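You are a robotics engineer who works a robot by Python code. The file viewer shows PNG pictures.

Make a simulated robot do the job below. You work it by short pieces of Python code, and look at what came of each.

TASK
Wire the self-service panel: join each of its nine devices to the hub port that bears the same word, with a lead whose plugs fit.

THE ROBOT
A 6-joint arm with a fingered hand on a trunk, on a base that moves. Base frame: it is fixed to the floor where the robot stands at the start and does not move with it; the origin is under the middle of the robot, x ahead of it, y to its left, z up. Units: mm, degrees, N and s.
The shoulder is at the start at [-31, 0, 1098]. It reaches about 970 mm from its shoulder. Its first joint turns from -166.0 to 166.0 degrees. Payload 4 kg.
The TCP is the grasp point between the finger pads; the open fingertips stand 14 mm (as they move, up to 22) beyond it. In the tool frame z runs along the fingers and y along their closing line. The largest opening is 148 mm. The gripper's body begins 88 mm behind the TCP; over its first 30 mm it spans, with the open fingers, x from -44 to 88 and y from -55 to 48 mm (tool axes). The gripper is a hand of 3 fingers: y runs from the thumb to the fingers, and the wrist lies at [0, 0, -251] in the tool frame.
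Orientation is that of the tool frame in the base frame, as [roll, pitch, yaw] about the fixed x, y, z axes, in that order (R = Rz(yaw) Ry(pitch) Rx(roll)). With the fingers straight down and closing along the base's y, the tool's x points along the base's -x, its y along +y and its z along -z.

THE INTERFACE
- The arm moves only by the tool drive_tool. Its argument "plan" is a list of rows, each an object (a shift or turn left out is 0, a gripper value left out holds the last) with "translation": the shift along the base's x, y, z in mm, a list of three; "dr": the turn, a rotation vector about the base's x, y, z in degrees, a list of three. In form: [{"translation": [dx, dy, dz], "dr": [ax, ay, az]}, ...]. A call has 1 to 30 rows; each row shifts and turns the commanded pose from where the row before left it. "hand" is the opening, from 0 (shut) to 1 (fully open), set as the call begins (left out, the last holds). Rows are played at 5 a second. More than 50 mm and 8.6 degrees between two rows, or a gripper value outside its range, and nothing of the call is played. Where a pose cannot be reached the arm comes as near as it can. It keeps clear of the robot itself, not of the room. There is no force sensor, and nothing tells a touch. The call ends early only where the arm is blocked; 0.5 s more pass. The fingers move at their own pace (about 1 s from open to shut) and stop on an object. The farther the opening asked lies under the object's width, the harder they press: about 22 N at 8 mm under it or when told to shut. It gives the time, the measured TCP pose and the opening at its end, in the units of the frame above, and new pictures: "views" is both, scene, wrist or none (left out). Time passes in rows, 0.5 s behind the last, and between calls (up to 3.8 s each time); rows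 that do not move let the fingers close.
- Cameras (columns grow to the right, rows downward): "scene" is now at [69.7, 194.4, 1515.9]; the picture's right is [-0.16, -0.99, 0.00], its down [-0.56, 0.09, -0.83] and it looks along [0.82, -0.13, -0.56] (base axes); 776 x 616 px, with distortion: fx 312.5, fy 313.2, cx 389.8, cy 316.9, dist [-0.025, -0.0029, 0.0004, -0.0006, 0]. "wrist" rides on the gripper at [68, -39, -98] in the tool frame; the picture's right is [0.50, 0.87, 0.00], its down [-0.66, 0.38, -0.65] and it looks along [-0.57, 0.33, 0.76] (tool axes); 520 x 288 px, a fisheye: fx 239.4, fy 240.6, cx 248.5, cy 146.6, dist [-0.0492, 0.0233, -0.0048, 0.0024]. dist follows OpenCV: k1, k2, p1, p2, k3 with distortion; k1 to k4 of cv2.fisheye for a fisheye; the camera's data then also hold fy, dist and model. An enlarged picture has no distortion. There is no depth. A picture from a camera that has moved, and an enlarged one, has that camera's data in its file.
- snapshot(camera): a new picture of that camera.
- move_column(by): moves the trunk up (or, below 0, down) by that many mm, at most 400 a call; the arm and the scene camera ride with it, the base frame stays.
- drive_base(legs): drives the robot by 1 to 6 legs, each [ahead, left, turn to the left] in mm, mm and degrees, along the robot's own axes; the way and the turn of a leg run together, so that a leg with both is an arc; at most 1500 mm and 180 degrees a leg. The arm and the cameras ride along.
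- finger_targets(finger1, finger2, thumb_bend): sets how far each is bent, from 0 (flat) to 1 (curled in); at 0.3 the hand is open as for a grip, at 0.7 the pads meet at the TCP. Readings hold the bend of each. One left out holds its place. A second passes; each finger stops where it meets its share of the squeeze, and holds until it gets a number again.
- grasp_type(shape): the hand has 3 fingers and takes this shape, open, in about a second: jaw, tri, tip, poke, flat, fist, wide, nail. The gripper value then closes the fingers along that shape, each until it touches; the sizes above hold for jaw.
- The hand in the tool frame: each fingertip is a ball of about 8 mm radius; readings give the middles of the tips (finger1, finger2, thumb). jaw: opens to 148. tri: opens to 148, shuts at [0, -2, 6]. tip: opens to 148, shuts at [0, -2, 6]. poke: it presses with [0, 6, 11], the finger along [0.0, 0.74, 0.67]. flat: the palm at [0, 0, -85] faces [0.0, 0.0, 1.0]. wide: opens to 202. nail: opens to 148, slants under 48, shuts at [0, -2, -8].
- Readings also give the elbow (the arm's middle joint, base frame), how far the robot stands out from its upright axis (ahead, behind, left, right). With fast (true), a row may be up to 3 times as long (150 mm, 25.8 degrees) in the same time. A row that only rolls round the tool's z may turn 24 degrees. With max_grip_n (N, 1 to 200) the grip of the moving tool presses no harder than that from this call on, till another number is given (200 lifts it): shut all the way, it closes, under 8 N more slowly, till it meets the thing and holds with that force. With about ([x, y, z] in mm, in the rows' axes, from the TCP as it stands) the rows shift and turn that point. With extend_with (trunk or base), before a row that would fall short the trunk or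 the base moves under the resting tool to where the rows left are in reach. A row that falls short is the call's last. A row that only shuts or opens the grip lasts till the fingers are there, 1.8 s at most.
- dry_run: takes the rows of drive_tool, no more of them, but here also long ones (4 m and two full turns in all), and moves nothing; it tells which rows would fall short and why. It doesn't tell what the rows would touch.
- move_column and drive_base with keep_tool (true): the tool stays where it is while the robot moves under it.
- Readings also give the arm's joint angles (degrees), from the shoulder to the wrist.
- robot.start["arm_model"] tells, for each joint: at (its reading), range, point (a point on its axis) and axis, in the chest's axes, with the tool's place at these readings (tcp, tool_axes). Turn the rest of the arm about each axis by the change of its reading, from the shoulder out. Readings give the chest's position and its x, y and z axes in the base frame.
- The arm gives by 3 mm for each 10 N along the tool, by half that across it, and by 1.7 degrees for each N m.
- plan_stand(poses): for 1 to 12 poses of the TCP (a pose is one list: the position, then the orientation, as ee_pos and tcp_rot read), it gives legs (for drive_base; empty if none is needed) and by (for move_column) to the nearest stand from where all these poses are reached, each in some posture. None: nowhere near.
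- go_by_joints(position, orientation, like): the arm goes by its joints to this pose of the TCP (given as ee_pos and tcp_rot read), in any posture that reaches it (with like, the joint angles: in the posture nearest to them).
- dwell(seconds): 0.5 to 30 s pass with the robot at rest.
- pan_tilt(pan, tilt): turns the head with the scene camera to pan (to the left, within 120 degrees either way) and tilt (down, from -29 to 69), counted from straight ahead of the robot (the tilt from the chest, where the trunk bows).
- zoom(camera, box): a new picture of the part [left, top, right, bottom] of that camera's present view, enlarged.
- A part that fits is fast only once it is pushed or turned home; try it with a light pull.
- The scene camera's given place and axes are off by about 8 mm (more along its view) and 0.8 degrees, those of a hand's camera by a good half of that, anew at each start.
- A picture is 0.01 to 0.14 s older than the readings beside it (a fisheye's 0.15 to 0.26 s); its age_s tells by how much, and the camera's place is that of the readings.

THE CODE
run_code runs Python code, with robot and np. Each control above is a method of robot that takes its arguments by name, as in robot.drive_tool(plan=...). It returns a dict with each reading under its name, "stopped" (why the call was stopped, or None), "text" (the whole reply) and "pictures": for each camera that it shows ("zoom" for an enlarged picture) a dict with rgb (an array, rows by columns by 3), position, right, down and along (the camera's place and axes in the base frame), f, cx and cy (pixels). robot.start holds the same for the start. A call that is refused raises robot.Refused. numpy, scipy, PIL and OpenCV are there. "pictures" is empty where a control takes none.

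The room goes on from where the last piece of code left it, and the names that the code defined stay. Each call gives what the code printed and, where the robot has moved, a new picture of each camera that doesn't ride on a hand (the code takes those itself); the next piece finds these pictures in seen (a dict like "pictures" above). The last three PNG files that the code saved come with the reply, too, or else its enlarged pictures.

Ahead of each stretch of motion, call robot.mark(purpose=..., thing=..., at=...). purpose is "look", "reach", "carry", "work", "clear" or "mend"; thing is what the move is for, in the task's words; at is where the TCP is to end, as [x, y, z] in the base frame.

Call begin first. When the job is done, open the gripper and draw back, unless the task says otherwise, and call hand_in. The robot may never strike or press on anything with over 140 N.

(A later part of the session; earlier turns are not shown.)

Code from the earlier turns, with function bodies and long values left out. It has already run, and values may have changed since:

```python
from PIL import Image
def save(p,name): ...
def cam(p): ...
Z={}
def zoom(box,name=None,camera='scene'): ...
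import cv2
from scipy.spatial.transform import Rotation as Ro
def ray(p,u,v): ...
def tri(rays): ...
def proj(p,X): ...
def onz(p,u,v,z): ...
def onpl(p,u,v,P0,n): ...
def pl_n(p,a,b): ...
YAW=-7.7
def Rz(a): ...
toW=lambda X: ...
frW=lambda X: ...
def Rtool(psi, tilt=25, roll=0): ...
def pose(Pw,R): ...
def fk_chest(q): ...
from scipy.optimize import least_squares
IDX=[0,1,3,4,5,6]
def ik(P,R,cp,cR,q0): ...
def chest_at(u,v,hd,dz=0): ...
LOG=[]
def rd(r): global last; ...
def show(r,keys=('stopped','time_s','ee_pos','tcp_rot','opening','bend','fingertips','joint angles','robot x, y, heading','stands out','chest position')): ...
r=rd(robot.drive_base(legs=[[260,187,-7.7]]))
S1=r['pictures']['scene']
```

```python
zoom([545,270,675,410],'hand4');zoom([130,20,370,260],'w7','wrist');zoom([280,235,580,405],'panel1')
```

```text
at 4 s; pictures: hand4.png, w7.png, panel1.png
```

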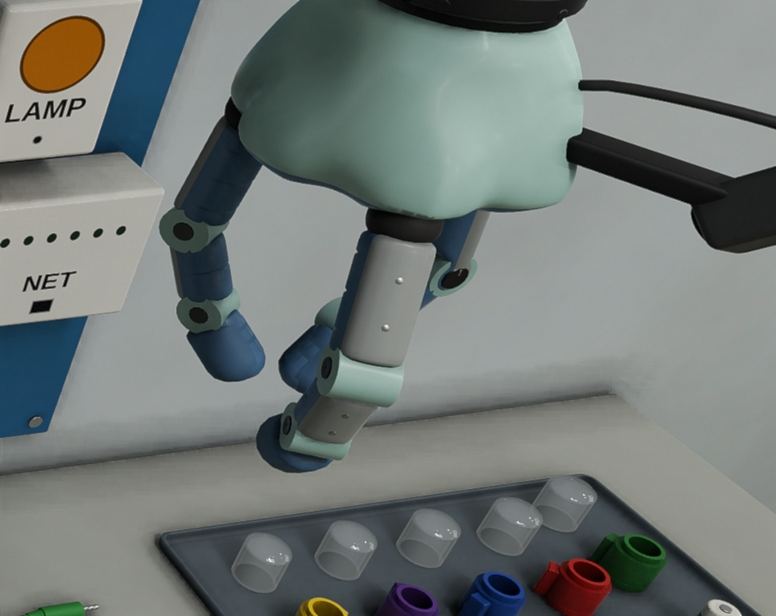

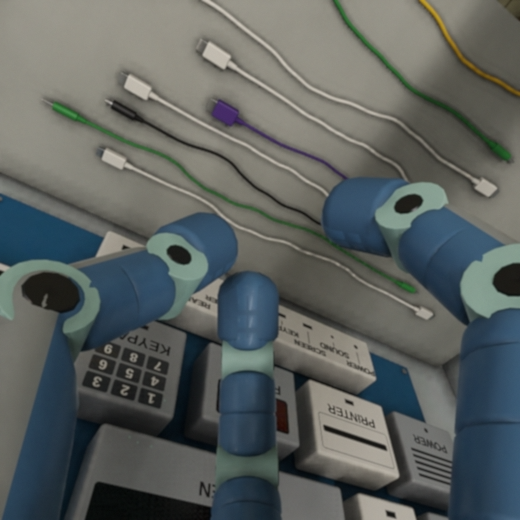

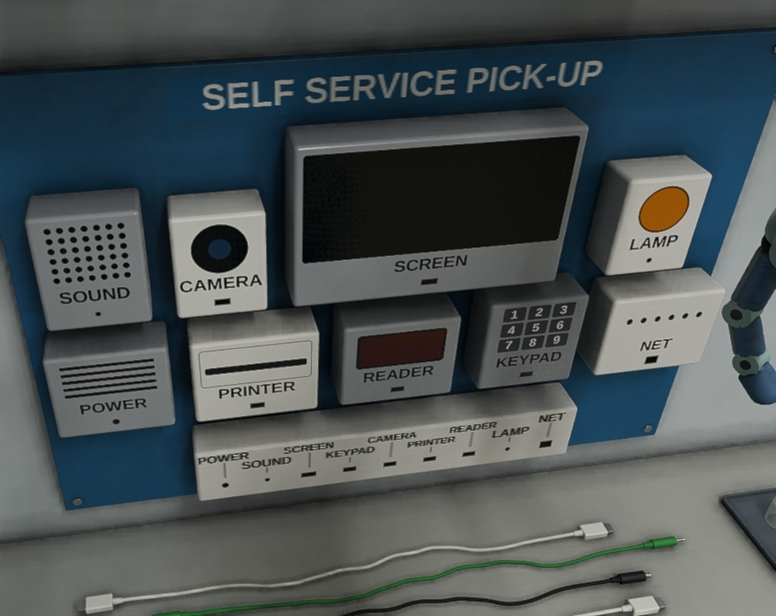

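```python
def TR(r): return np.array(r['ee_pos'],float),Ro.from_euler('xyz',r['tcp_rot'],degrees=True).as_matrix()
P,R=TR(last)
def fing(p,uv,az,off):
    e=np.array([np.cos(np.radians(az)),np.sin(np.radians(az)),0]);n=np.array([-e[1],e[0],0])
    o,d=ray(p,*uv);o=R.T@(o-P);d=R.T@d
    s=np.sign(o@n);t=(s*off-o@n)/(d@n);X=o+t*d
    return np.array([X@e,X[2]])
for off in (8,10):
  print('thumb',[fing(Z['w7'],uv,-90,off) for uv in [(50,292),(179,253)]],fing(Z['w7'],(210,240),-90,0))
  print('f1',[fing(Z['w7'],uv,30,off) for uv in [(520,282),(408,203)]],fing(Z['w7'],(355,207),30,0))
  print('f2',[fing(Z['hand4'],uv,150,off) for uv in [(181,231),(197,315)]],[fing(Z['hand4'],uv,150,0) for uv in [(238,355),(250,125),(232,90),(264,360),(235,382)]])
ft=np.array(last['fingertips'])@R.T+P
print(proj(Z['w7'],ft),proj(Z['hand4'],ft))
def overlay(p,X,name,rad=None,scale=1):
    im=p['rgb'].copy();im=cv2.resize(im,None,fx=scale,fy=scale,interpolation=cv2.INTER_CUBIC)
    for x in np.atleast_2d(X):
        u=(proj(p,x)[0]+.5)*scale-.5
        rr=2 if rad is None else rad*p['f']*scale/np.dot(x-np.array(p['position']),p['along'])
        cv2.circle(im,(int(u[0]*16),int(u[1]*16)),int(rr*16),(255,0,0),1,cv2.LINE_AA,4)
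    Image.fromarray(im).save(name+'.png')
p=zoom([205,75,325,195],'w8','wrist');overlay(p,ft,'w8',8,1.5)
p=zoom([560,335,620,390],'hand5');overlay(p,ft,'hand5',8)
```

```text
thumb [array([ 47.6, -44.5]), array([ 27.2, -20.1])] [17.3  1.7]
f1 [array([ 53.5, -45.5]), array([ 44.2, -12. ])] [31.8  8. ]
f2 [array([ 56.7, -37.7]), array([41.1, -7.6])] [array([25.1,  5.9]), array([ 50.6, -83.1]), array([ 60.1, -93. ]), array([16.7,  2.7]), array([22.3, 17.5])]
thumb [array([ 47.3, -46.3]), array([ 27.7, -22.7])] [17.3  1.7]
f1 [array([ 53. , -47.1]), array([ 44. , -14.8])] [31.8  8. ]
f2 [array([ 56.1, -38.9]), array([40.5, -8.9])] [array([25.1,  5.9]), array([ 50.6, -83.1]), array([ 60.1, -93. ]), array([16.7,  2.7]), array([22.3, 17.5])]
[[362.2 208.2]
 [259.7 282.1]
 [227.7 237.6]] [[325.2 450.5]
 [275.3 373.3]
 [339.  387.4]]
at 4 s; pictures: w8.png, hand5.png
```

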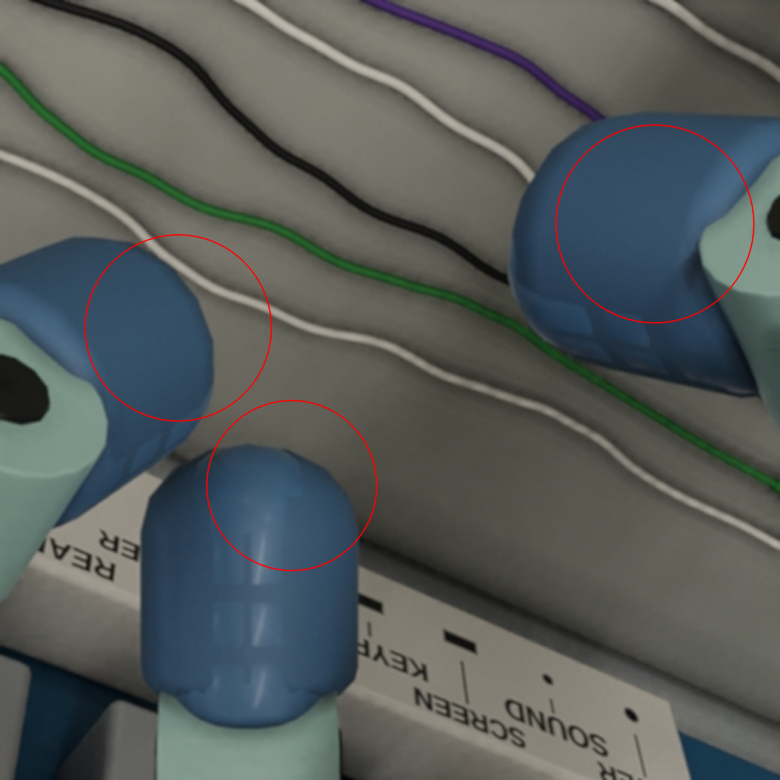

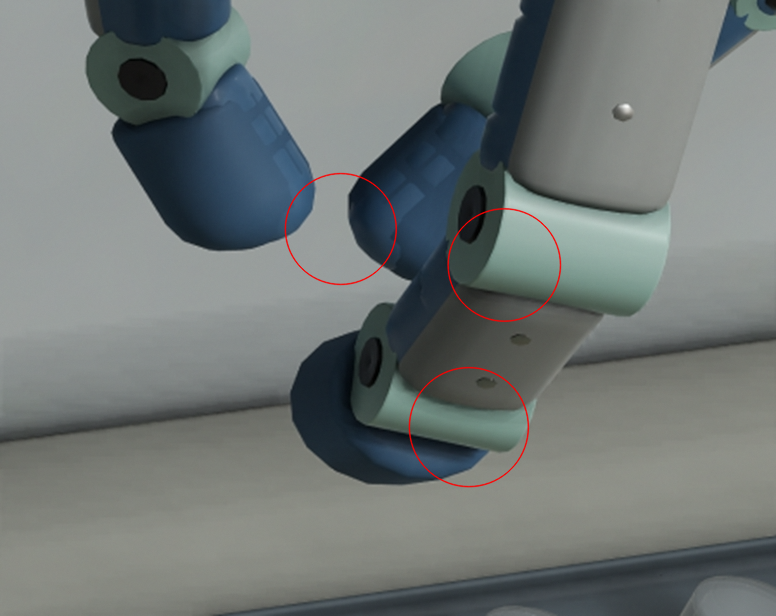

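```python
HUB=['POWER','SOUND','SCREEN','KEYPAD','CAMERA','PRINTER','READER','LAMP','NET']
PW={}
for i,k in enumerate(HUB): PW['h'+k]=np.array([925,374.7-45.7*i,869.5])
for k,x in dict(SOUND=(478,1107),CAMERA=(367,1107),SCREEN=(171.5,1107),LAMP=(-52,1108),POWER=(478,977),PRINTER=(337,977),READER=(192,978),KEYPAD=(52,979),NET=(-91,979)).items(): PW['d'+k]=np.array([925,*x])
def blob(p,uv,win,show=False,maxa=None):
    g=p['rgb'].astype(float).mean(2);u,v=int(round(uv[0])),int(round(uv[1]));w=int(win)
    x0,y0=max(u-w,0),max(v-w,0);c=g[y0:v+w+1,x0:u+w+1]
    if c.size==0: return None
    bg=np.percentile(c,70);lo=cv2.GaussianBlur(c,(3,3),0).min();th=lo+.45*(bg-lo)
    n,lab,st,ce=cv2.connectedComponentsWithStats((c<th).astype(np.uint8))
    best=None
    for i in range(1,n):
        x,y,ww,hh,a=st[i]
        if a<6 or x==0 or y==0 or x+ww==c.shape[1] or y+hh==c.shape[0]: continue
        d=np.hypot(ce[i][0]+x0-uv[0],ce[i][1]+y0-uv[1])
        if best is None or d<best[0]: best=(d,i)
    if best is None: return None
    m=cv2.dilate((lab==best[1]).astype(np.uint8),np.ones((3,3),np.uint8),iterations=2)>0
    ring=(cv2.dilate(m.astype(np.uint8),np.ones((3,3),np.uint8),iterations=2)>0)&~m
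    bg=np.median(c[ring]);lo=np.percentile(c[lab==best[1]],50)
    wgt=np.clip(((lo+.8*(bg-lo))-c)/(.6*(bg-lo)),0,1)*m
    yy,xx=np.mgrid[:c.shape[0],:c.shape[1]]
    return np.array([(wgt*xx).sum()/wgt.sum()+x0,(wgt*yy).sum()/wgt.sum()+y0]),wgt.sum()
OBS=[]  # (view id, cam, camdict, point, u, v, sigma)
def strip(p): return {k:v for k,v in p.items() if k!='rgb'}
def addobs(view,camn,p,name,uv,sig=1.): OBS.append((view,camn,strip(p),name,float(uv[0]),float(uv[1]),sig))
man0=dict(dSOUND=(112,314),dCAMERA=(220,313),dSCREEN=(409,310),dLAMP=(623,306),dPOWER=(133,421),dPRINTER=(260,419),dREADER=(390,417),dKEYPAD=(515,414),dNET=(642,412),hPOWER=(236,498),hSOUND=(275,497),hSCREEN=(314,496),hKEYPAD=(352,496),hCAMERA=(391,495),hPRINTER=(429,494),hREADER=(468,493),hLAMP=(507,493),hNET=(545,492))
for k,uv in man0.items():
    b=blob(Z['panel'],uv,12);addobs('s0','scene',Z['panel'],k,b[0],.3)
man1=dict(dSOUND=(98,314),dCAMERA=(222,302),dSCREEN=(429,282),dLAMP=(649,260),dPOWER=(116,421),dPRINTER=(258,405),dREADER=(397,389),dKEYPAD=(526,374),dNET=(652,359),hPOWER=(225,485),hSOUND=(267,479),hSCREEN=(309,474),hKEYPAD=(349,469),hCAMERA=(390,464),hPRINTER=(429,459),hREADER=(469,454),hLAMP=(507,449),hNET=(545,444))
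def zoom_at(camera,X,half,base=None,name=None):
    base=base or robot.snapshot(camera=camera)['pictures'][camera]
    u,v=proj(base,X)[0];H,W=base['rgb'].shape[:2];hv=half*(616/776 if camera=='scene' else 1)
    return zoom([max(u-half,0),max(v-hv,0),min(u+half,W),min(v+hv,H)],name,camera)
S1=robot.snapshot(camera='scene')['pictures']['scene']
for k,uv in man1.items():
    o,d=ray(Z['panel1'],*uv);X=o+d*800
    p=zoom_at('scene',X,60,S1);b=blob(p,proj(p,X)[0],30);addobs('s1','scene',p,k,b[0],.4)
for k,uv in dict(hNET=(238,182),hLAMP=(263,192),hREADER=(287,202),hPRINTER=(310,212),dNET=(151,222),dKEYPAD=(256,256),dSCREEN=(307,376),dPOWER=(452,324),dSOUND=(461,412)).items():
    b=blob(Z['w2'],uv,9)
    print(k,b)
    if b: addobs('w0','wrist',Z['w2'],k,b[0],.4)
zoom([100,130,380,288],'w9','wrist')
zoom([395,355,455,400],'ports')
```

```text
hNET (array([238.1, 181.7]), np.float64(38.39156626506025))
hLAMP None
hREADER (array([286.7, 202. ]), np.float64(23.867167919799506))
hPRINTER (array([309.2, 211.4]), np.float64(23.991886409736306))
dNET (array([150.7, 222. ]), np.float64(70.78842832469776))
dKEYPAD None
dSCREEN (array([306.7, 375.6]), np.float64(45.41353383458647))
dPOWER None
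dSOUND (array([463.3, 410.7]), np.float64(10.347222222222223))
at 4 s; pictures: w9.png, ports.png
```

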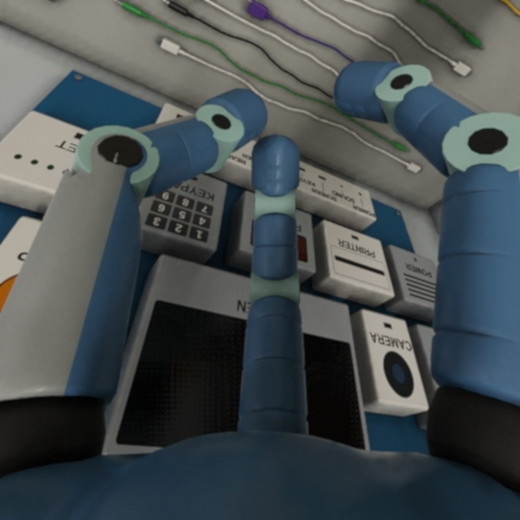

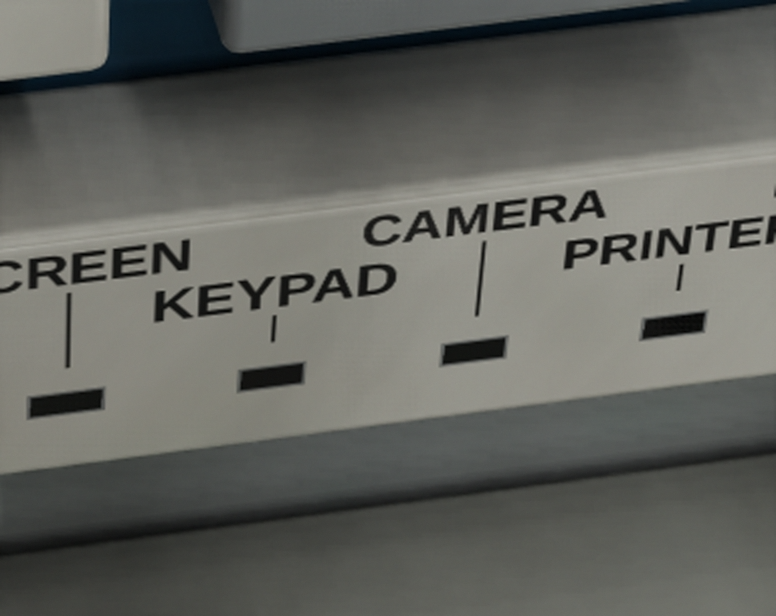

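```python
CAL={'scene':np.zeros(6),'wrist':np.zeros(6)}
def corr(p,c):
    Rc=np.c_[p['right'],p['down'],p['along']];q=dict(p)
    q['position']=np.array(p['position'])+Rc@c[:3];R2=Rc@Ro.from_rotvec(np.radians(c[3:])).as_matrix()
    q['right'],q['down'],q['along']=R2.T
    return q
PTS={k:frW(v) for k,v in PW.items()}
HANDOBS=[]
def BA(verbose=True,vs=(0.3,0.04)):
    global PTS,CAL,VIEWC,HUBP
    names=sorted({o[3] for o in OBS});views=sorted({o[0] for o in OBS});ni={n:i for i,n in enumerate(names)};vi={n:i for i,n in enumerate(views)}
    for n in names:
        if n not in PTS: PTS[n]=tri([ray(corr(o[2],CAL[o[1]]),o[4],o[5]) for o in OBS if o[3]==n])[0]
    pos=np.array([o[2]['position'] for o in OBS]);Rc=np.array([np.c_[o[2]['right'],o[2]['down'],o[2]['along']] for o in OBS])
    f=np.array([o[2]['f'] for o in OBS]);c0=np.array([[o[2]['cx'],o[2]['cy']] for o in OBS]);uv=np.array([o[4:6] for o in OBS]);sg=np.array([o[6] for o in OBS])
    ci=np.array([o[1]=='wrist' for o in OBS]).astype(int);pi=np.array([ni[o[3]] for o in OBS]);wi=np.array([vi[o[0]] for o in OBS])
    hub=[ni['h'+k] for k in HUB];dev=[ni['d'+k] for k in HUB];N=len(names);NV=len(views)
    low=[ni['d'+k] for k in ('POWER','PRINTER','READER','KEYPAD','NET')];up=[ni['d'+k] for k in ('SOUND','CAMERA','SCREEN','LAMP')]
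    def res(x,raw=False):
        C=x[:12].reshape(2,6);h=x[12:17];X=x[17:17+3*N].reshape(-1,3);Wv=x[17+3*N:].reshape(-1,6)
        c=C[ci]+Wv[wi]
        l=np.einsum('nij,ni->nj',Rc,X[pi]-pos)-c[:,:3];l=Ro.from_rotvec(-np.radians(c[:,3:])).apply(l)
        e=(f[:,None]*l[:,:2]/l[:,2:]+c0-uv)
        if raw: return e
        Rw=Rz(h[0]);Xw=X@Rw
        hh=Xw[hub]-np.c_[np.full(9,h[1]),h[2]-h[4]*np.arange(9),np.full(9,h[3])]
        e=e/sg[:,None];e=np.sign(e)*np.sqrt(2*4*(np.sqrt(1+e**2/4)-1))
        return np.r_[e.ravel(),(C[0]/[6,6,10,.7,.7,.7]),(C[1]/[3.5,3.5,6,.45,.45,.45]),(Wv/([vs[0]]*3+[vs[1]]*3)).ravel(),hh.ravel()/.05,(Xw[dev,0]-h[1])/DEVS]
    x0=np.r_[CAL['scene'],CAL['wrist'],HUBP,np.array([PTS[n] for n in names]).ravel(),np.zeros(6*NV)]
    s=least_squares(res,x0,method='lm');x=s.x
    CAL={'scene':x[:6],'wrist':x[6:12]};HUBP=x[12:17]
    for n in names: PTS[n]=x[17+3*ni[n]:20+3*ni[n]]
    VIEWC={v:x[17+3*N+6*vi[v]:23+3*N+6*vi[v]] for v in views}
    sd=np.sqrt(np.diag(np.linalg.inv(s.jac.T@s.jac)));e=res(x,True)
    if verbose:
        print('scene',np.round(x[:6],2).tolist(),np.round(sd[:6],2).tolist());print('wrist',np.round(x[6:12],2).tolist(),np.round(sd[6:12],2).tolist());print('hub',np.round(HUBP,2).tolist(),np.round(sd[12:17],2).tolist(),'cost',round(2*s.cost,1),len(e)*2)
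        for o,ee in zip(OBS,e):
            if np.hypot(*ee)>3.5*o[6]: print(' out',o[0],o[3],ee)
    return e
HUBP=np.array([YAW,925,374.7,869.5,45.7]);DEVS=5
BA()
def see(view,camn,keys,half=None,tolmm=5,add=True):
    base=robot.snapshot(camera=camn)['pictures'][camn];bc=corr(base,CAL[camn]);tiles=[];H,W=base['rgb'].shape[:2]
    for k in keys:
        X=PTS[k];u,v=proj(bc,X)[0]
        if not(8<u<W-8 and 8<v<H-8): continue
        p=zoom_at(camn,X,half or (60 if camn=='scene' else 40),bc);pc=corr(p,CAL[camn]);uv=proj(pc,X)[0]
        s=p['f']/np.dot(X-pc['position'],pc['along'])
        b=blob(p,uv,s*(11+tolmm));w=int(s*20)
        M=np.array([[80/w,0,80-uv[0]*80/w],[0,80/w,80-uv[1]*80/w]]);t=cv2.warpAffine(p['rgb'],M,(160,160))
        cv2.drawMarker(t,(80,80),(0,255,0),cv2.MARKER_CROSS,6);ok=b is not None and np.hypot(*(b[0]-uv))<tolmm*s
        if ok:
            q=M@np.r_[b[0],1];cv2.drawMarker(t,(int(round(q[0])),int(round(q[1]))),(255,0,0),cv2.MARKER_CROSS,6)
            CAND[(view,k)]=(view,camn,strip(p),k,float(b[0][0]),float(b[0][1]),max(.4,.07*s))
            print(k,np.round((b[0]-uv)/s,2).tolist(),round(b[1]/s/s),end='; ')
        cv2.putText(t,k,(2,12),0,.45,(255,255,0) if ok else (255,0,0),1);tiles.append(t)
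    while len(tiles)%6: tiles.append(np.zeros((160,160,3),np.uint8))
    if tiles: Image.fromarray(np.vstack([np.hstack(tiles[i:i+6]) for i in range(0,len(tiles),6)])).save('see_'+camn+'.png')
    print()
def accept(view,keys):
    for k in keys: OBS.append(CAND[(view,k)])
CAND={}
see('w1','wrist',list(PW))
for k in PW: print(k,toW(PTS[k]),end=' ')
```

```text
scene [2.48, -4.08, 1.09, -0.35, 0.86, 0.81] [4.47, 3.9, 5.58, 0.16, 0.15, 0.16]
wrist [1.35, -1.32, 0.81, 0.11, 0.18, -0.01] [3.14, 3.02, 4.67, 0.24, 0.29, 0.24]
hub [-8.75, 888.9, 366.57, 891.11, 44.01] [0.25, 4.45, 5.65, 5.01, 0.16] cost 8.2 84
hPOWER [-2.6, -0.93] 20; hSOUND [-2.7, -0.86] 11; hSCREEN [-2.79, -1.0] 52; hLAMP [-0.72, -2.84] 51; dCAMERA [-2.21, -0.37] 62; dPOWER [-2.12, -0.55] 18; dPRINTER [-2.66, -0.79] 52; dKEYPAD [-0.14, 0.2] 29; 
hPOWER [895.5 350.2 891.1] hSOUND [894.7 306.2 891.1] hSCREEN [893.9 262.2 891.1] hKEYPAD [893.1 218.2 891.1] hCAMERA [892.2 174.2 891.1] hPRINTER [891.4 130.2 891.1] hREADER [890.6  86.1 891.1] hLAMP [889.8  42.2 891.1] hNET [889.   -1.9 891.1] dSOUND [ 897.6  449.5 1120.7] dCAMERA [ 895.2  342.5 1121. ] dSCREEN [ 892.1  154.5 1121. ] dLAMP [ 887.6  -60.5 1121.3] dPOWER [897.3 449.3 995.9] dPRINTER [894.7 314.4 996. ] dREADER [892.4 174.3 995.9] dKEYPAD [889.9  39.2 996.1] dNET [887.  -97.7 996.4]
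at 4 s; pictures: see_wrist.png
```

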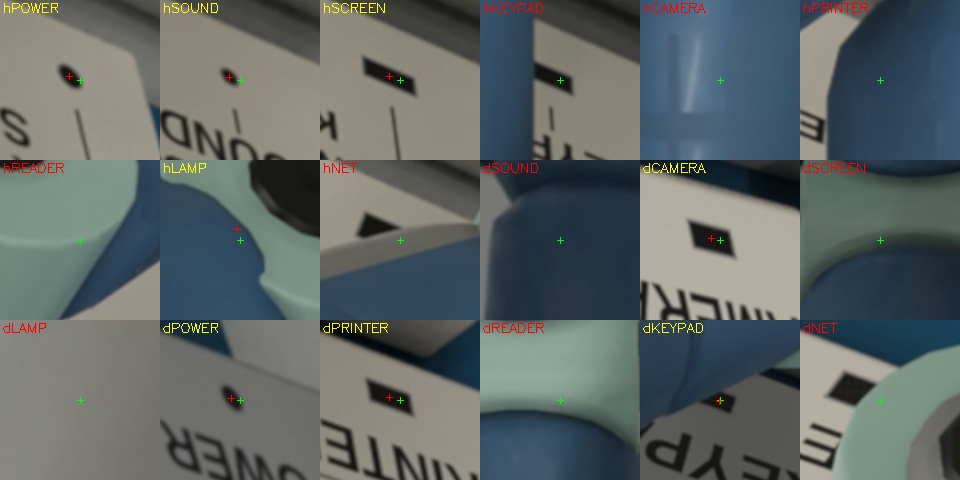

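```python
accept('w1',['hPOWER','hSOUND','hSCREEN','dCAMERA','dPOWER','dPRINTER'])
BA()
YAW=float(HUBP[0]);RW=Rz(YAW);U=RW[:,0];V=RW[:,1]
for k in PW: print(k,toW(PTS[k]),end=' ')
print()
def C(p,camn): return corr(p,CAL[camn])
pl0={'w1L':('l0',359,93),'g1L':('l0',462,123),'bL':('l0',354,156),'w2L':('l0',331,202),'pL':('l0',137,253),'w3L':('l0',183,307),'w4L':('l0',477,377),'g2L':('l0',512,447),'yL':('l0',160,563),
'w1R':('r0',227,72),'g1R':('r0',349,101),'bR':('r0',266,145),'w2R':('r0',269,187),'pR':('r0',105,224),'w3R':('r0',186,291),'w4R':('r0',507,326),'g2R':('r0',609,451),'yR':('r0',318,529)}
zoom([260,415,400,526],'l1');zoom([480,390,620,501],'r1');zoom([275,500,415,611],'l2')
```

```text
scene [5.69, -5.14, 2.96, -0.4, 0.95, 0.99] [3.99, 3.45, 5.34, 0.13, 0.14, 0.12]
wrist [2.69, -1.67, 0.45, 0.15, -0.05, 0.28] [3.02, 2.94, 4.63, 0.13, 0.17, 0.15]
hub [-9.04, 887.62, 366.34, 891.44, 43.91] [0.19, 3.81, 4.87, 4.54, 0.14] cost 14.5 96
hPOWER [887.6 366.3 891.4] hSOUND [887.6 322.4 891.4] hSCREEN [887.6 278.5 891.4] hKEYPAD [887.6 234.6 891.4] hCAMERA [887.6 190.7 891.4] hPRINTER [887.6 146.8 891.4] hREADER [887.6 102.9 891.4] hLAMP [887.6  59.  891.4] hNET [887.6  15.1 891.4] dSOUND [ 888.3  465.3 1120.6] dCAMERA [ 887.   358.3 1121.4] dSCREEN [ 887.6  170.8 1121.1] dLAMP [ 887.3  -43.7 1121.1] dPOWER [887.3 465.2 996.4] dPRINTER [887.5 330.5 996.3] dREADER [887.8 190.7 996.1] dKEYPAD [887.7  55.9 996.2] dNET [887.2 -80.5 996.6]
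at 4 s; pictures: l1.png, r1.png, l2.png
```

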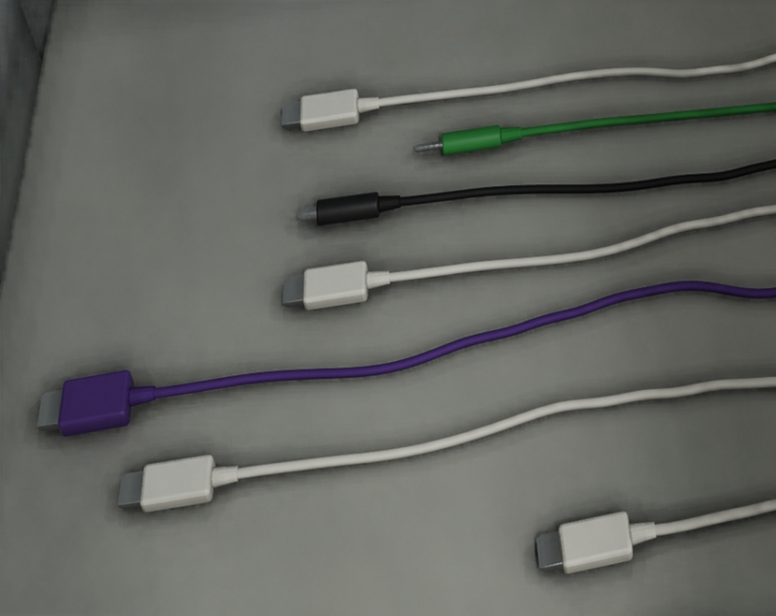

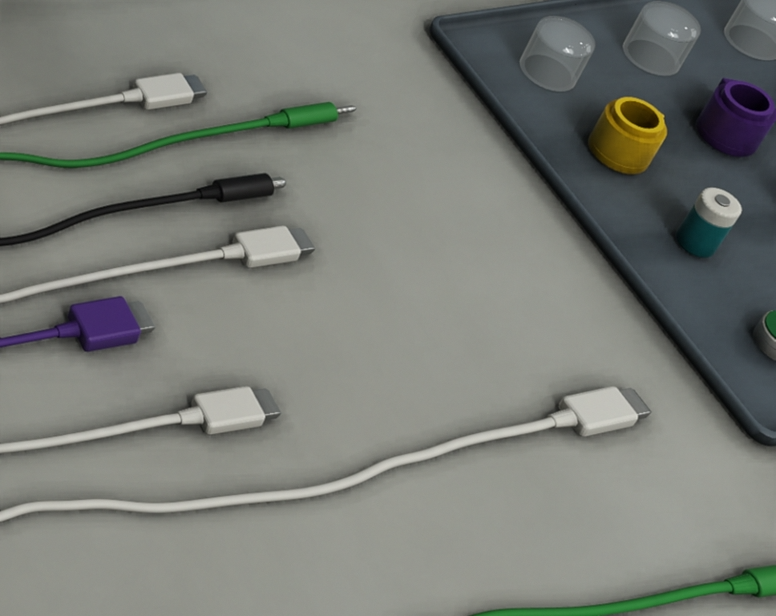

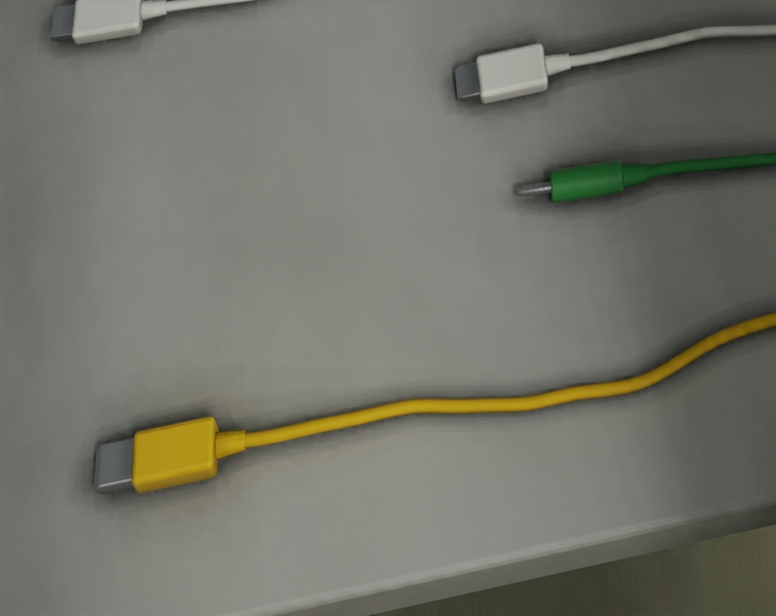

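```python
pl1={'w1L':('l1',330,110),'g1L':('l1',472,140),'bL':('l1',348,208),'w2L':('l1',336,285),'pL':('l1',96,403),'w3L':('l1',178,483),'w4L':('l1',596,542),'g2L':('l2',587,181),'yL':('l2',176,455),
'w1R':('r1',165,91),'g1R':('r1',311,115),'bR':('r1',245,187),'w2R':('r1',268,246),'pR':('r1',106,323),'w3R':('r1',230,410),'w4R':('r1',602,411)}
plw0={'yR':('w1',204,146),'yL':('w1',424,311),'w4R':('w1',77,152),'w4L':('w1',339,311),'w1R':('w1',80,271),'w1L':('w1',294,377),'pR':('w1',165,255),'pL':('w1',365,367)}
plw1={'w1R':('w7',114,159),'g1R':('w7',66,112),'bR':('w7',124,110),'w2R':('w7',138,87),'pR':('w7',226,113),'w3R':('w7',216,55),'w4L':('w7',486,186),'w1L':('w7',423,312)}
for view,camn,D in [('s0','scene',pl0),('s1','scene',pl1),('w0','wrist',plw0),('w1','wrist',plw1)]:
    for k,(n,u,v) in D.items():
        if k=='g2R': continue
        addobs(view,camn,Z[n],'p0_'+k,(u,v),1.0 if camn=='scene' else .7)
BA()
for k in pl0:
    if 'p0_'+k in PTS: print(k,toW(PTS['p0_'+k]))
```

```text
scene [5.5, -5.43, 3.45, -0.4, 0.95, 0.96] [3.87, 3.41, 5.19, 0.11, 0.13, 0.11]
wrist [2.71, -1.75, 0.41, 0.1, -0.04, 0.22] [2.99, 2.93, 4.62, 0.12, 0.14, 0.14]
hub [-9.0, 887.6, 365.75, 892.17, 43.87] [0.17, 3.64, 4.56, 4.29, 0.12] cost 30.1 194
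w1L [844.1 507.4 786.6]
g1L [814.2 438.8 788.5]
bL [787.9 497.5 788.9]
w2L [750.8 502.2 789.2]
pL [715.4 601.3 788.8]
w3L [677.2 564.2 788. ]
w4L [626.4 398.3 788.7]
g2L [583.7 373.8 788. ]
yL [524.  527.  789.8]
w1R [844.4 -42.9 788.6]
g1R [ 815.6 -111.5  789.5]
bR [778.7 -52.8 790.2]
w2R [746.5 -47.8 788.2]
pR [719.4  51.5 790.3]
w3R [671.2  13.8 787.9]
w4R [ 642.  -151.4  789.2]
yR [523.  -21.7 793.4]
at 4 s; pictures: none, as the robot has not moved
```

```python
def Rpt(g,th):
    # tool axes in the plug frame (X tip, Y left, Z up); g = azimuth of the third finger
    t=np.radians(th);g=np.radians(g);z=np.array([np.sin(t),0,-np.cos(t)]);e=np.array([np.cos(t),0,np.sin(t)]);n=np.cross(z,e)
    return np.c_[np.cos(g)*e-np.sin(g)*n,np.sin(g)*e+np.cos(g)*n,z]
def pinch_t(g,rp=18): return np.array([-np.cos(np.radians(g))*rp/2,-np.sin(np.radians(g))*rp/2,6])
def tool_for(Pw,psi,g,th,rp=18):
    R=RW@Rz(psi)@Rpt(g,th);return frW(Pw)-R@pinch_t(g,rp),R
def chest(): return np.array(last['chest position']),np.array(last['chest axes']).T
def allik(P,R,cp,cR):
    out=[]
    for q4,q5 in [(0,40),(0,-40),(100,40),(-100,40),(100,-40),(-100,-40)]:
        for q6 in (-100,100):
            q,e,pts=ik(P,R,cp,cR,[0,30,0,90,q4,q5,q6])
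            if e<.5 and not any(np.abs(q-o).max()<3 for o in out): out.append(q)
    return sorted(out,key=lambda q:-q[5])
cp,cR=chest()
T={k:([867,*toW(PTS[k])[1:]],0) for k in ['hPOWER','hKEYPAD','hCAMERA','hPRINTER','hNET','dPOWER','dPRINTER','dREADER','dKEYPAD','dNET','dSOUND','dSCREEN','dLAMP']}
T.update({'w1L':([844,502,792],78),'w1R':([844,-38,792],-78),'pL':([715,596,792],90),'pR':([719,56,792],-90),'yL':([524,522,792],90),'yR':([523,-17,792],-90),'g2R':([584,-180,792],-90)})
for g in (30,-90):
  print('g',g)
  for k,(Pw,psi) in T.items():
    print(k,[np.round(q[IDX]).astype(int).tolist() for q in allik(*tool_for(Pw,psi,g,50),cp,cR)])
```

```text
g 30
hPOWER [[-18, 35, 106, -139, 24, -149], [-18, 35, 106, 41, -24, 31]]
hKEYPAD [[-2, 32, 112, 7, -23, 56]]
hCAMERA [[3, 32, 112, -5, -23, 64]]
hPRINTER [[9, 33, 111, 163, 23, -108], [9, 33, 111, -17, -23, 72]]
hNET [[24, 36, 104, 130, 25, -85], [24, 36, 104, -50, -25, 95]]
dPOWER [[-29, 29, 97, -91, 25, 167], [-29, 29, 97, 89, -25, -13]]
dPRINTER [[-14, 22, 108, -120, 15, -171], [-14, 22, 108, 60, -15, 9]]
dREADER [[3, 20, 111, -12, -10, 71]]
dKEYPAD [[20, 23, 106, 111, 17, -62], [20, 23, 106, -69, -17, 118]]
dNET [[34, 31, 93, 86, 28, -44], [34, 31, 93, -94, -28, 136]]
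dSOUND [[-30, 19, 89, -60, 30, 133], [-30, 19, 89, 120, -30, -47]]
dSCREEN [[6, 9, 103, 28, 10, 30], [6, 9, 103, -152, -10, -150]]
dLAMP [[32, 19, 90, 60, 30, -13], [32, 19, 90, -120, -30, 167]]
w1L [[-9, 58, 75, 75, 46, -68], [-9, 58, 75, -105, -46, 112]]
w1R [[7, 57, 77, -74, 49, -170], [7, 57, 77, 106, -49, 10]]
pL [[-20, 52, 92, 83, 43, -82], [-20, 52, 91, -97, -43, 98]]
pR [[-3, 49, 99, -68, 56, -149], [-3, 49, 99, 112, -56, 31]]
yL [[-19, 41, 132, 113, 48, -124], [-19, 41, 132, -67, -48, 56]]
yR [[7, 41, 136, -101, 50, -113], [7, 41, 136, 79, -50, 67]]
g2R [[28, 45, 117, -108, 42, -132], [28, 45, 117, 72, -42, 48]]
g -90
hPOWER [[-18, 35, 106, -139, 24, -29], [-18, 35, 106, 41, -24, 151]]
hKEYPAD []
hCAMERA []
hPRINTER [[9, 33, 111, 163, 23, 12], [9, 33, 111, -17, -23, -168]]
hNET [[24, 36, 104, 130, 25, 35], [24, 36, 104, -50, -25, -145]]
dPOWER [[-29, 29, 97, -91, 25, -73], [-29, 29, 97, 89, -25, 107]]
dPRINTER [[-14, 22, 108, -120, 15, -51], [-14, 22, 108, 60, -15, 129]]
dREADER [[3, 20, 111, -12, -10, -169]]
dKEYPAD [[20, 23, 106, 111, 17, 58], [20, 23, 106, -69, -17, -122]]
dNET [[34, 31, 93, 86, 28, 76], [34, 31, 93, -94, -28, -104]]
dSOUND [[-30, 19, 89, -60, 30, -107], [-30, 19, 89, 120, -30, 73]]
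dSCREEN [[6, 9, 103, 28, 10, 150], [6, 9, 103, -152, -10, -30]]
dLAMP [[32, 19, 90, 60, 30, 107], [32, 19, 90, -120, -30, -73]]
w1L [[-9, 58, 75, 75, 46, 52], [-9, 58, 75, -105, -46, -128]]
w1R [[7, 57, 77, -74, 49, -50], [7, 57, 77, 106, -49, 130]]
pL [[-20, 52, 91, 83, 43, 38], [-20, 52, 91, -97, -43, -142]]
pR [[-3, 49, 99, -68, 56, -29], [-3, 49, 99, 112, -56, 151]]
yL [[-19, 41, 132, 113, 48, -4]]
yR [[7, 41, 136, -101, 50, 7]]
g2R [[28, 45, 117, -108, 42, -12], [28, 45, 117, 72, -42, 168]]
at 4 s; pictures: none, as the robot has not moved
```

```python
S1c=C(S1,'scene')
tiles=[]
for k in ['w1L','w4L','w4R','pL','yL','bL','g2L','g1L','w1R']:
    X=PTS['p0_'+k];p=zoom_at('scene',X,55,S1c);Z['t_'+k]=p;pc=C(p,'scene');uv=proj(pc,X)[0];s=p['f']/np.dot(X-pc['position'],pc['along'])
    sc=5/s;M=np.array([[sc,0,170-uv[0]*sc],[0,sc,110-uv[1]*sc]]);tiles.append(cv2.warpAffine(p['rgb'],M,(340,220),flags=cv2.INTER_CUBIC))
    d=X-pc['position'];print(k,round(s,2),round(np.degrees(np.arctan2(-d[2],abs(d@U)))),end='; ')
Image.fromarray(np.vstack([np.hstack(tiles[i:i+3]) for i in (0,3,6)])).save('tiles.png')
def rect(p,camn,Xw,half=(35,20),ppm=10,psi=0):
    # top view on the plane z=Xw[2]; +v to the left, +u up
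    pc=C(p,camn);a,b=np.meshgrid(np.arange(-half[0]*ppm,half[0]*ppm)/ppm,np.arange(-half[1]*ppm,half[1]*ppm)/ppm)
    X=frW(np.c_[Xw[0]-b.ravel(),Xw[1]-a.ravel(),np.full(a.size,Xw[2])]);uv=proj(pc,X).astype(np.float32)
    return cv2.remap(p['rgb'],uv[:,0].reshape(a.shape),uv[:,1].reshape(a.shape),cv2.INTER_CUBIC)
ims=[]
for n,k in [('w4R','w4R'),('t_w4R','w4R'),('t_w4L','w4L'),('t_w1L','w1L')]:
    ims.append(rect(Z[n],'scene',toW(PTS['p0_'+k])+[0,0,4.5],(25,18)))
Image.fromarray(np.vstack([np.hstack(ims[:2]),np.hstack(ims[2:])])).save('rect.png')
```

```text
w1L 2.6 54; w4L 3.18 67; w4R 2.74 66; pL 2.96 61; yL 3.74 74; bL 2.74 57; g2L 3.31 70; g1L 2.66 55; w1R 2.38 54;
at 4 s; pictures: tiles.png, rect.png
```

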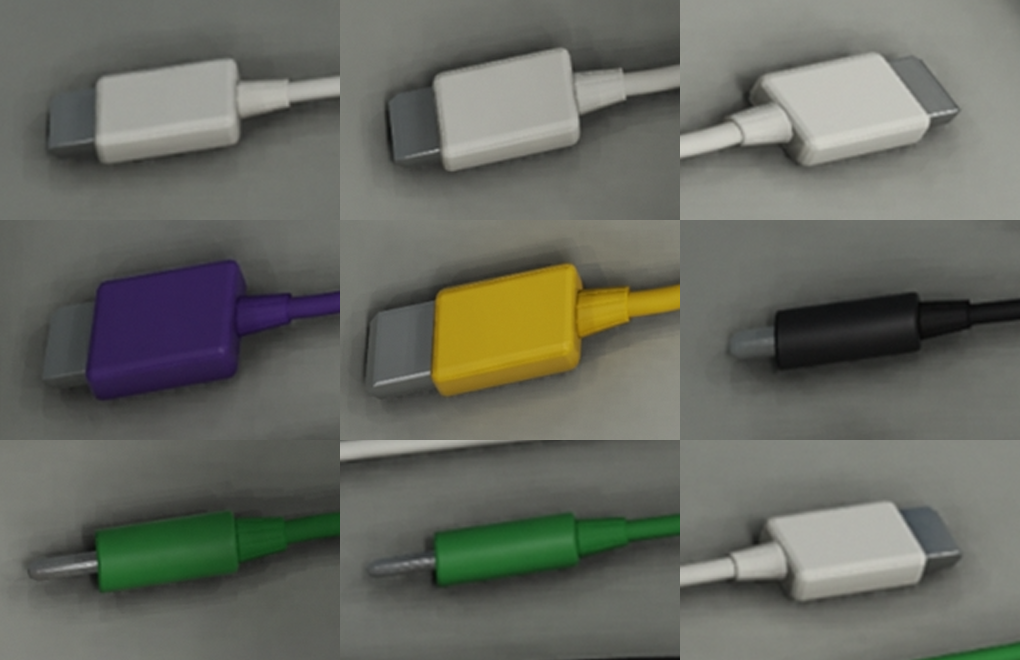

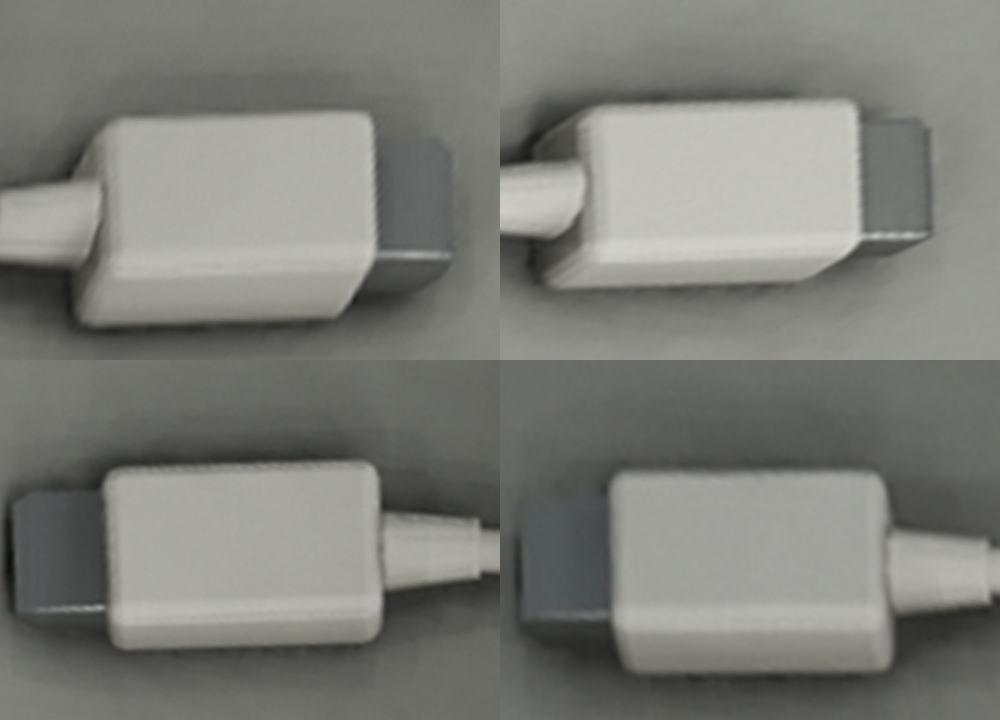

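```python
def hand_spheres(P,R,rs=(24,24,24)):
    S=[]
    for az,r in zip((30,150,-90),rs):
        e=np.array([np.cos(np.radians(az)),np.sin(np.radians(az)),0]);z=np.array([0,0,1.])
        t=(r-12)/22
        tip=e*r+6*z;dj=e*(28+16*t)+(-19+4*t)*z;mj=e*(46+7*t)-46*z;bj=e*36-90*z
        for a,b,ra,rb in [(tip,dj,9,11),(dj,mj,11,12),(mj,bj,12,12)]:
            for s in (0,.5): S.append([*(a+(b-a)*s),ra+(rb-ra)*s])
        S.append([*(e*32-103*z),17])
    S+= [[0,0,-120,40],[0,0,-150,38],[0,0,-180,40],[0,0,-215,45],[0,0,-251,52],[76,-44,-103,20],[55,-32,-112,10],[65,-38,-128,6]]
    S=np.array(S);return np.c_[toW(S[:,:3]@R.T+P),S[:,3]]
TZ=783.5
BOXES={'hub':([887.5,-12,868],[940,393,948]),'low':([887.5,-140,978],[940,520,1075]),'up':([887.5,-85,1100],[940,515,1260]),'wall':([937,-2000,0],[1100,2000,2500]),'shelf':([700,-1500,1425],[950,660,1900]),'table':([478,-700,740],[950,660,TZ]),'lwall':([-500,670,0],[950,900,2500]),'tray':([580,-560,780],[860,-195,825])}
def clear(S,skip=()):
    out={}
    for k,(a,b) in BOXES.items():
        if k in skip: continue
        d=np.linalg.norm(np.maximum(np.maximum(np.array(a)-S[:,:3],S[:,:3]-np.array(b)),0),axis=1)-S[:,3];out[k]=round(float(d.min()),1)
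    return out
def arm_spheres(pts):
    S=[[*(pts[4]+(pts[5]-pts[4])*s),50] for s in (0,.33,.66,1)]+[[*pts[3],65]];S=np.array(S);return np.c_[toW(S[:,:3]),S[:,3]]
def jpath(q0,q1,n=11):
    cp,cR=chest()
    for s in np.linspace(0,1,n):
        p,r,pts=fk_chest(q0+(q1-q0)*s);P=cR@p+cp;R=cR@r
        c=clear(np.r_[hand_spheres(P,R),arm_spheres(pts@cR.T+cp)]);print(round(s,1),toW(P),{k:v for k,v in c.items() if v<80})
TH=50
Pg,Rg=tool_for([844,502,792],80,30,TH);print(clear(hand_spheres(Pg,Rg)))
P1,R1=tool_for([790,470,880],70,30,TH);cp,cR=chest();qs=allik(P1,R1,cp,cR);print(qs)
q0=np.array(last['joint angles']);jpath(q0,qs[-1])
```

```text
{'hub': 20.8, 'low': 25.9, 'up': 104.0, 'wall': 47.2, 'shelf': 408.9, 'table': -2.8, 'lwall': 138.1, 'tray': 475.5}
[array([ -7.9,  38.8,   0. ,  99.8,  86.3,  41.1, -75.2]), array([ -7.9,  38.8,   0. ,  99.8, -93.7, -41.1, 104.8])]
0.0 [ 625.9   33.7 1191.9] {'shelf': 22.3}
0.1 [ 668.5   -1.5 1159.3] {'shelf': -1.6}
0.2 [ 718.1  -22.6 1134.1] {'shelf': 10.3}
0.3 [ 773.7  -24.  1112.9] {'up': 69.0, 'shelf': 45.9}
0.4 [ 830.7   -1.3 1091.8] {'low': 34.1, 'up': 23.6, 'wall': 73.1, 'shelf': 62.1}
0.5 [ 881.8   46.9 1067.4] {'low': -7.8, 'up': -11.9, 'wall': 26.5}
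0.6 [ 918.1  118.3 1037.4] {'hub': 64.0, 'low': -12.0, 'up': -12.0, 'wall': -8.1}
0.7 [ 931.   206.7 1001.8] {'hub': 24.3, 'low': -12.0, 'up': 2.4, 'wall': -11.0}
0.8 [914.4 302.7 962.7] {'hub': -10.0, 'low': -12.0, 'up': 40.8, 'wall': -5.9}
0.9 [866.5 394.6 924. ] {'hub': -8.5, 'low': 12.9, 'wall': 41.0}
1.0 [790.4 471.1 890.7] {'hub': 63.6}
at 4 s; pictures: none, as the robot has not moved
```

```python
print('shelf corner',toW(tri([ray(C(Z['shelf'],'scene'),52,308),ray(S1c,122,171)])[0]),toW(tri([ray(C(Z['shelf'],'scene'),62,334),ray(S1c,128,186)])[0]))
print('tray',[toW(onz(S1c,u,v,TZ+5)) for u,v in [(559,393),(619,469),(731,448)]],'strip',[toW(onz(S1c,u,v,TZ+3)) for u,v in [(629,490),(636,499),(656,507)]])
print('edge',[toW(onz(S1c,u,v,TZ)) for u,v in [(400,597),(700,522),(266,413)]])
for Pw,psi,th in [([660,400,900],55,50),([690,420,900],60,50),([620,330,950],40,45)]:
    P1,R1=tool_for(Pw,psi,30,th);qs=allik(P1,R1,cp,cR);print(qs[-1]);jpath(q0,qs[-1])
```

```text
shelf corner [ 742.2  641.4 1459.6] [ 744.4  642.8 1442.7]
tray [array([ 866.7, -213.5,  788.5]), array([ 619.6, -215.3,  788.5]), array([ 610.4, -553.9,  788.5])] strip [array([ 571. , -202.5,  786.5]), array([ 550.1, -202.9,  786.5]), array([ 525.9, -234.2,  786.5])]
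edge [array([477. , 356.2, 783.5]), array([ 479.6, -307.6,  783.5]), array([944.9, 660.1, 783.5])]
[ -4.7  22.1   0.  135.8 -59.4 -41.6  74.5]
0.0 [ 625.9   33.7 1191.9] {'shelf': 22.3}
0.1 [ 653.5   16.3 1148.8] {'shelf': 12.8}
0.2 [ 682.     8.5 1110.1] {'shelf': 35.1}
0.3 [ 711.2   13.1 1074.9] {'shelf': 72.3}
0.4 [ 739.1   32.7 1042.1] {}
0.5 [ 762.2   68.4 1010.7] {}
0.6 [775.7 119.7 980.8] {}
0.7 [775.  183.9 953.4] {}
0.8 [756.3 256.5 930.6] {}
0.9 [717.8 331.1 915.3] {}
1.0 [660.7 401.  910.7] {}
[ -5.7  25.1   0.  127.5 -69.4 -40.1  82.5]
0.0 [ 625.9   33.7 1191.9] {'shelf': 22.3}
0.1 [ 656.1   11.9 1151.9] {'shelf': 9.5}
0.2 [ 689.     0.4 1116.9] {'shelf': 28.1}
0.3 [ 724.2    3.1 1085.6] {'shelf': 63.1}
0.4 [ 759.2   22.9 1056. ] {}
0.5 [ 789.5   61.1 1026.6] {'low': 66.8, 'up': 70.0}
0.6 [809.2 117.1 997. ] {'hub': 73.8, 'low': 49.7, 'up': 68.6}
0.7 [812.5 187.6 967.9] {'hub': 53.7, 'low': 47.4}
0.8 [794.7 266.9 941.5] {'hub': 65.3, 'low': 70.8}
0.9 [753.7 347.4 921.3] {}
1.0 [690.6 421.  910.7] {}
Traceback (most recent call last):
  File "code24", line 6, in <module>
    P1,R1=tool_for(Pw,psi,30,th);qs=allik(P1,R1,cp,cR);print(qs[-1]);jpath(q0,qs[-1])
                                                             ~~^^^^
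IndexError: list index out of range
at 4 s; pictures: none, as the robot has not moved
```

```python
BOXES['shelf']=([738,-1500,1438],[950,645,1900]);BOXES['tray']=([600,-570,780],[870,-210,825])
def eul(R): return [float(x) for x in Ro.from_matrix(R).as_euler('xyz',degrees=True)]
P1,R1=tool_for([660,400,900],55,30,50);qs=allik(P1,R1,cp,cR)
robot.mark(purpose='reach',thing='left plug of the rearmost white lead',at=Pg.tolist())
r=rd(robot.go_by_joints(position=P1.tolist(),orientation=eul(R1),like=qs[-1].tolist()));show(r);print(P1,eul(R1),r['chest axes'])
w=robot.snapshot(camera='wrist')['pictures']['wrist'];save(w,'w.png')
see('w2','wrist',list(PW))
```

```text
{'stopped': None, 'time_s': 7.5, 'ee_pos': [717.3, 292.6, 910.2], 'tcp_rot': [149.0, -41.6, 88.0], 'opening': 26.2, 'bend': [0.56, 0.68, 0.68], 'fingertips': [[28.0, 16.4, 6.4], [-10.2, 5.6, 6.0], [0.6, -12.0, 5.9]], 'joint angles': [-4.7, 22.2, 0.0, 136.0, -59.0, -41.7, 73.9], 'robot x, y, heading': [273.4, 173.0, -8.1], 'stands out': [451.0, 293.0, 348.0, 260.0], 'chest position': [212.9, 176.3, 1102.2]}
[715.5 292.2 910.8] [149.21026697116787, -41.560762570159326, 87.89319523688852] [[0.9787, -0.1358, -0.1542], [0.1374, 0.9905, 0.0], [0.1528, -0.0212, 0.988]]
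hSOUND [-4.14, -1.78] 20; hSCREEN [-4.3, -2.06] 97; dPOWER [-4.49, -0.87] 43; dPRINTER [-4.66, -1.65] 114;
at 8 s; pictures: scene, w.png, see_wrist.png
```

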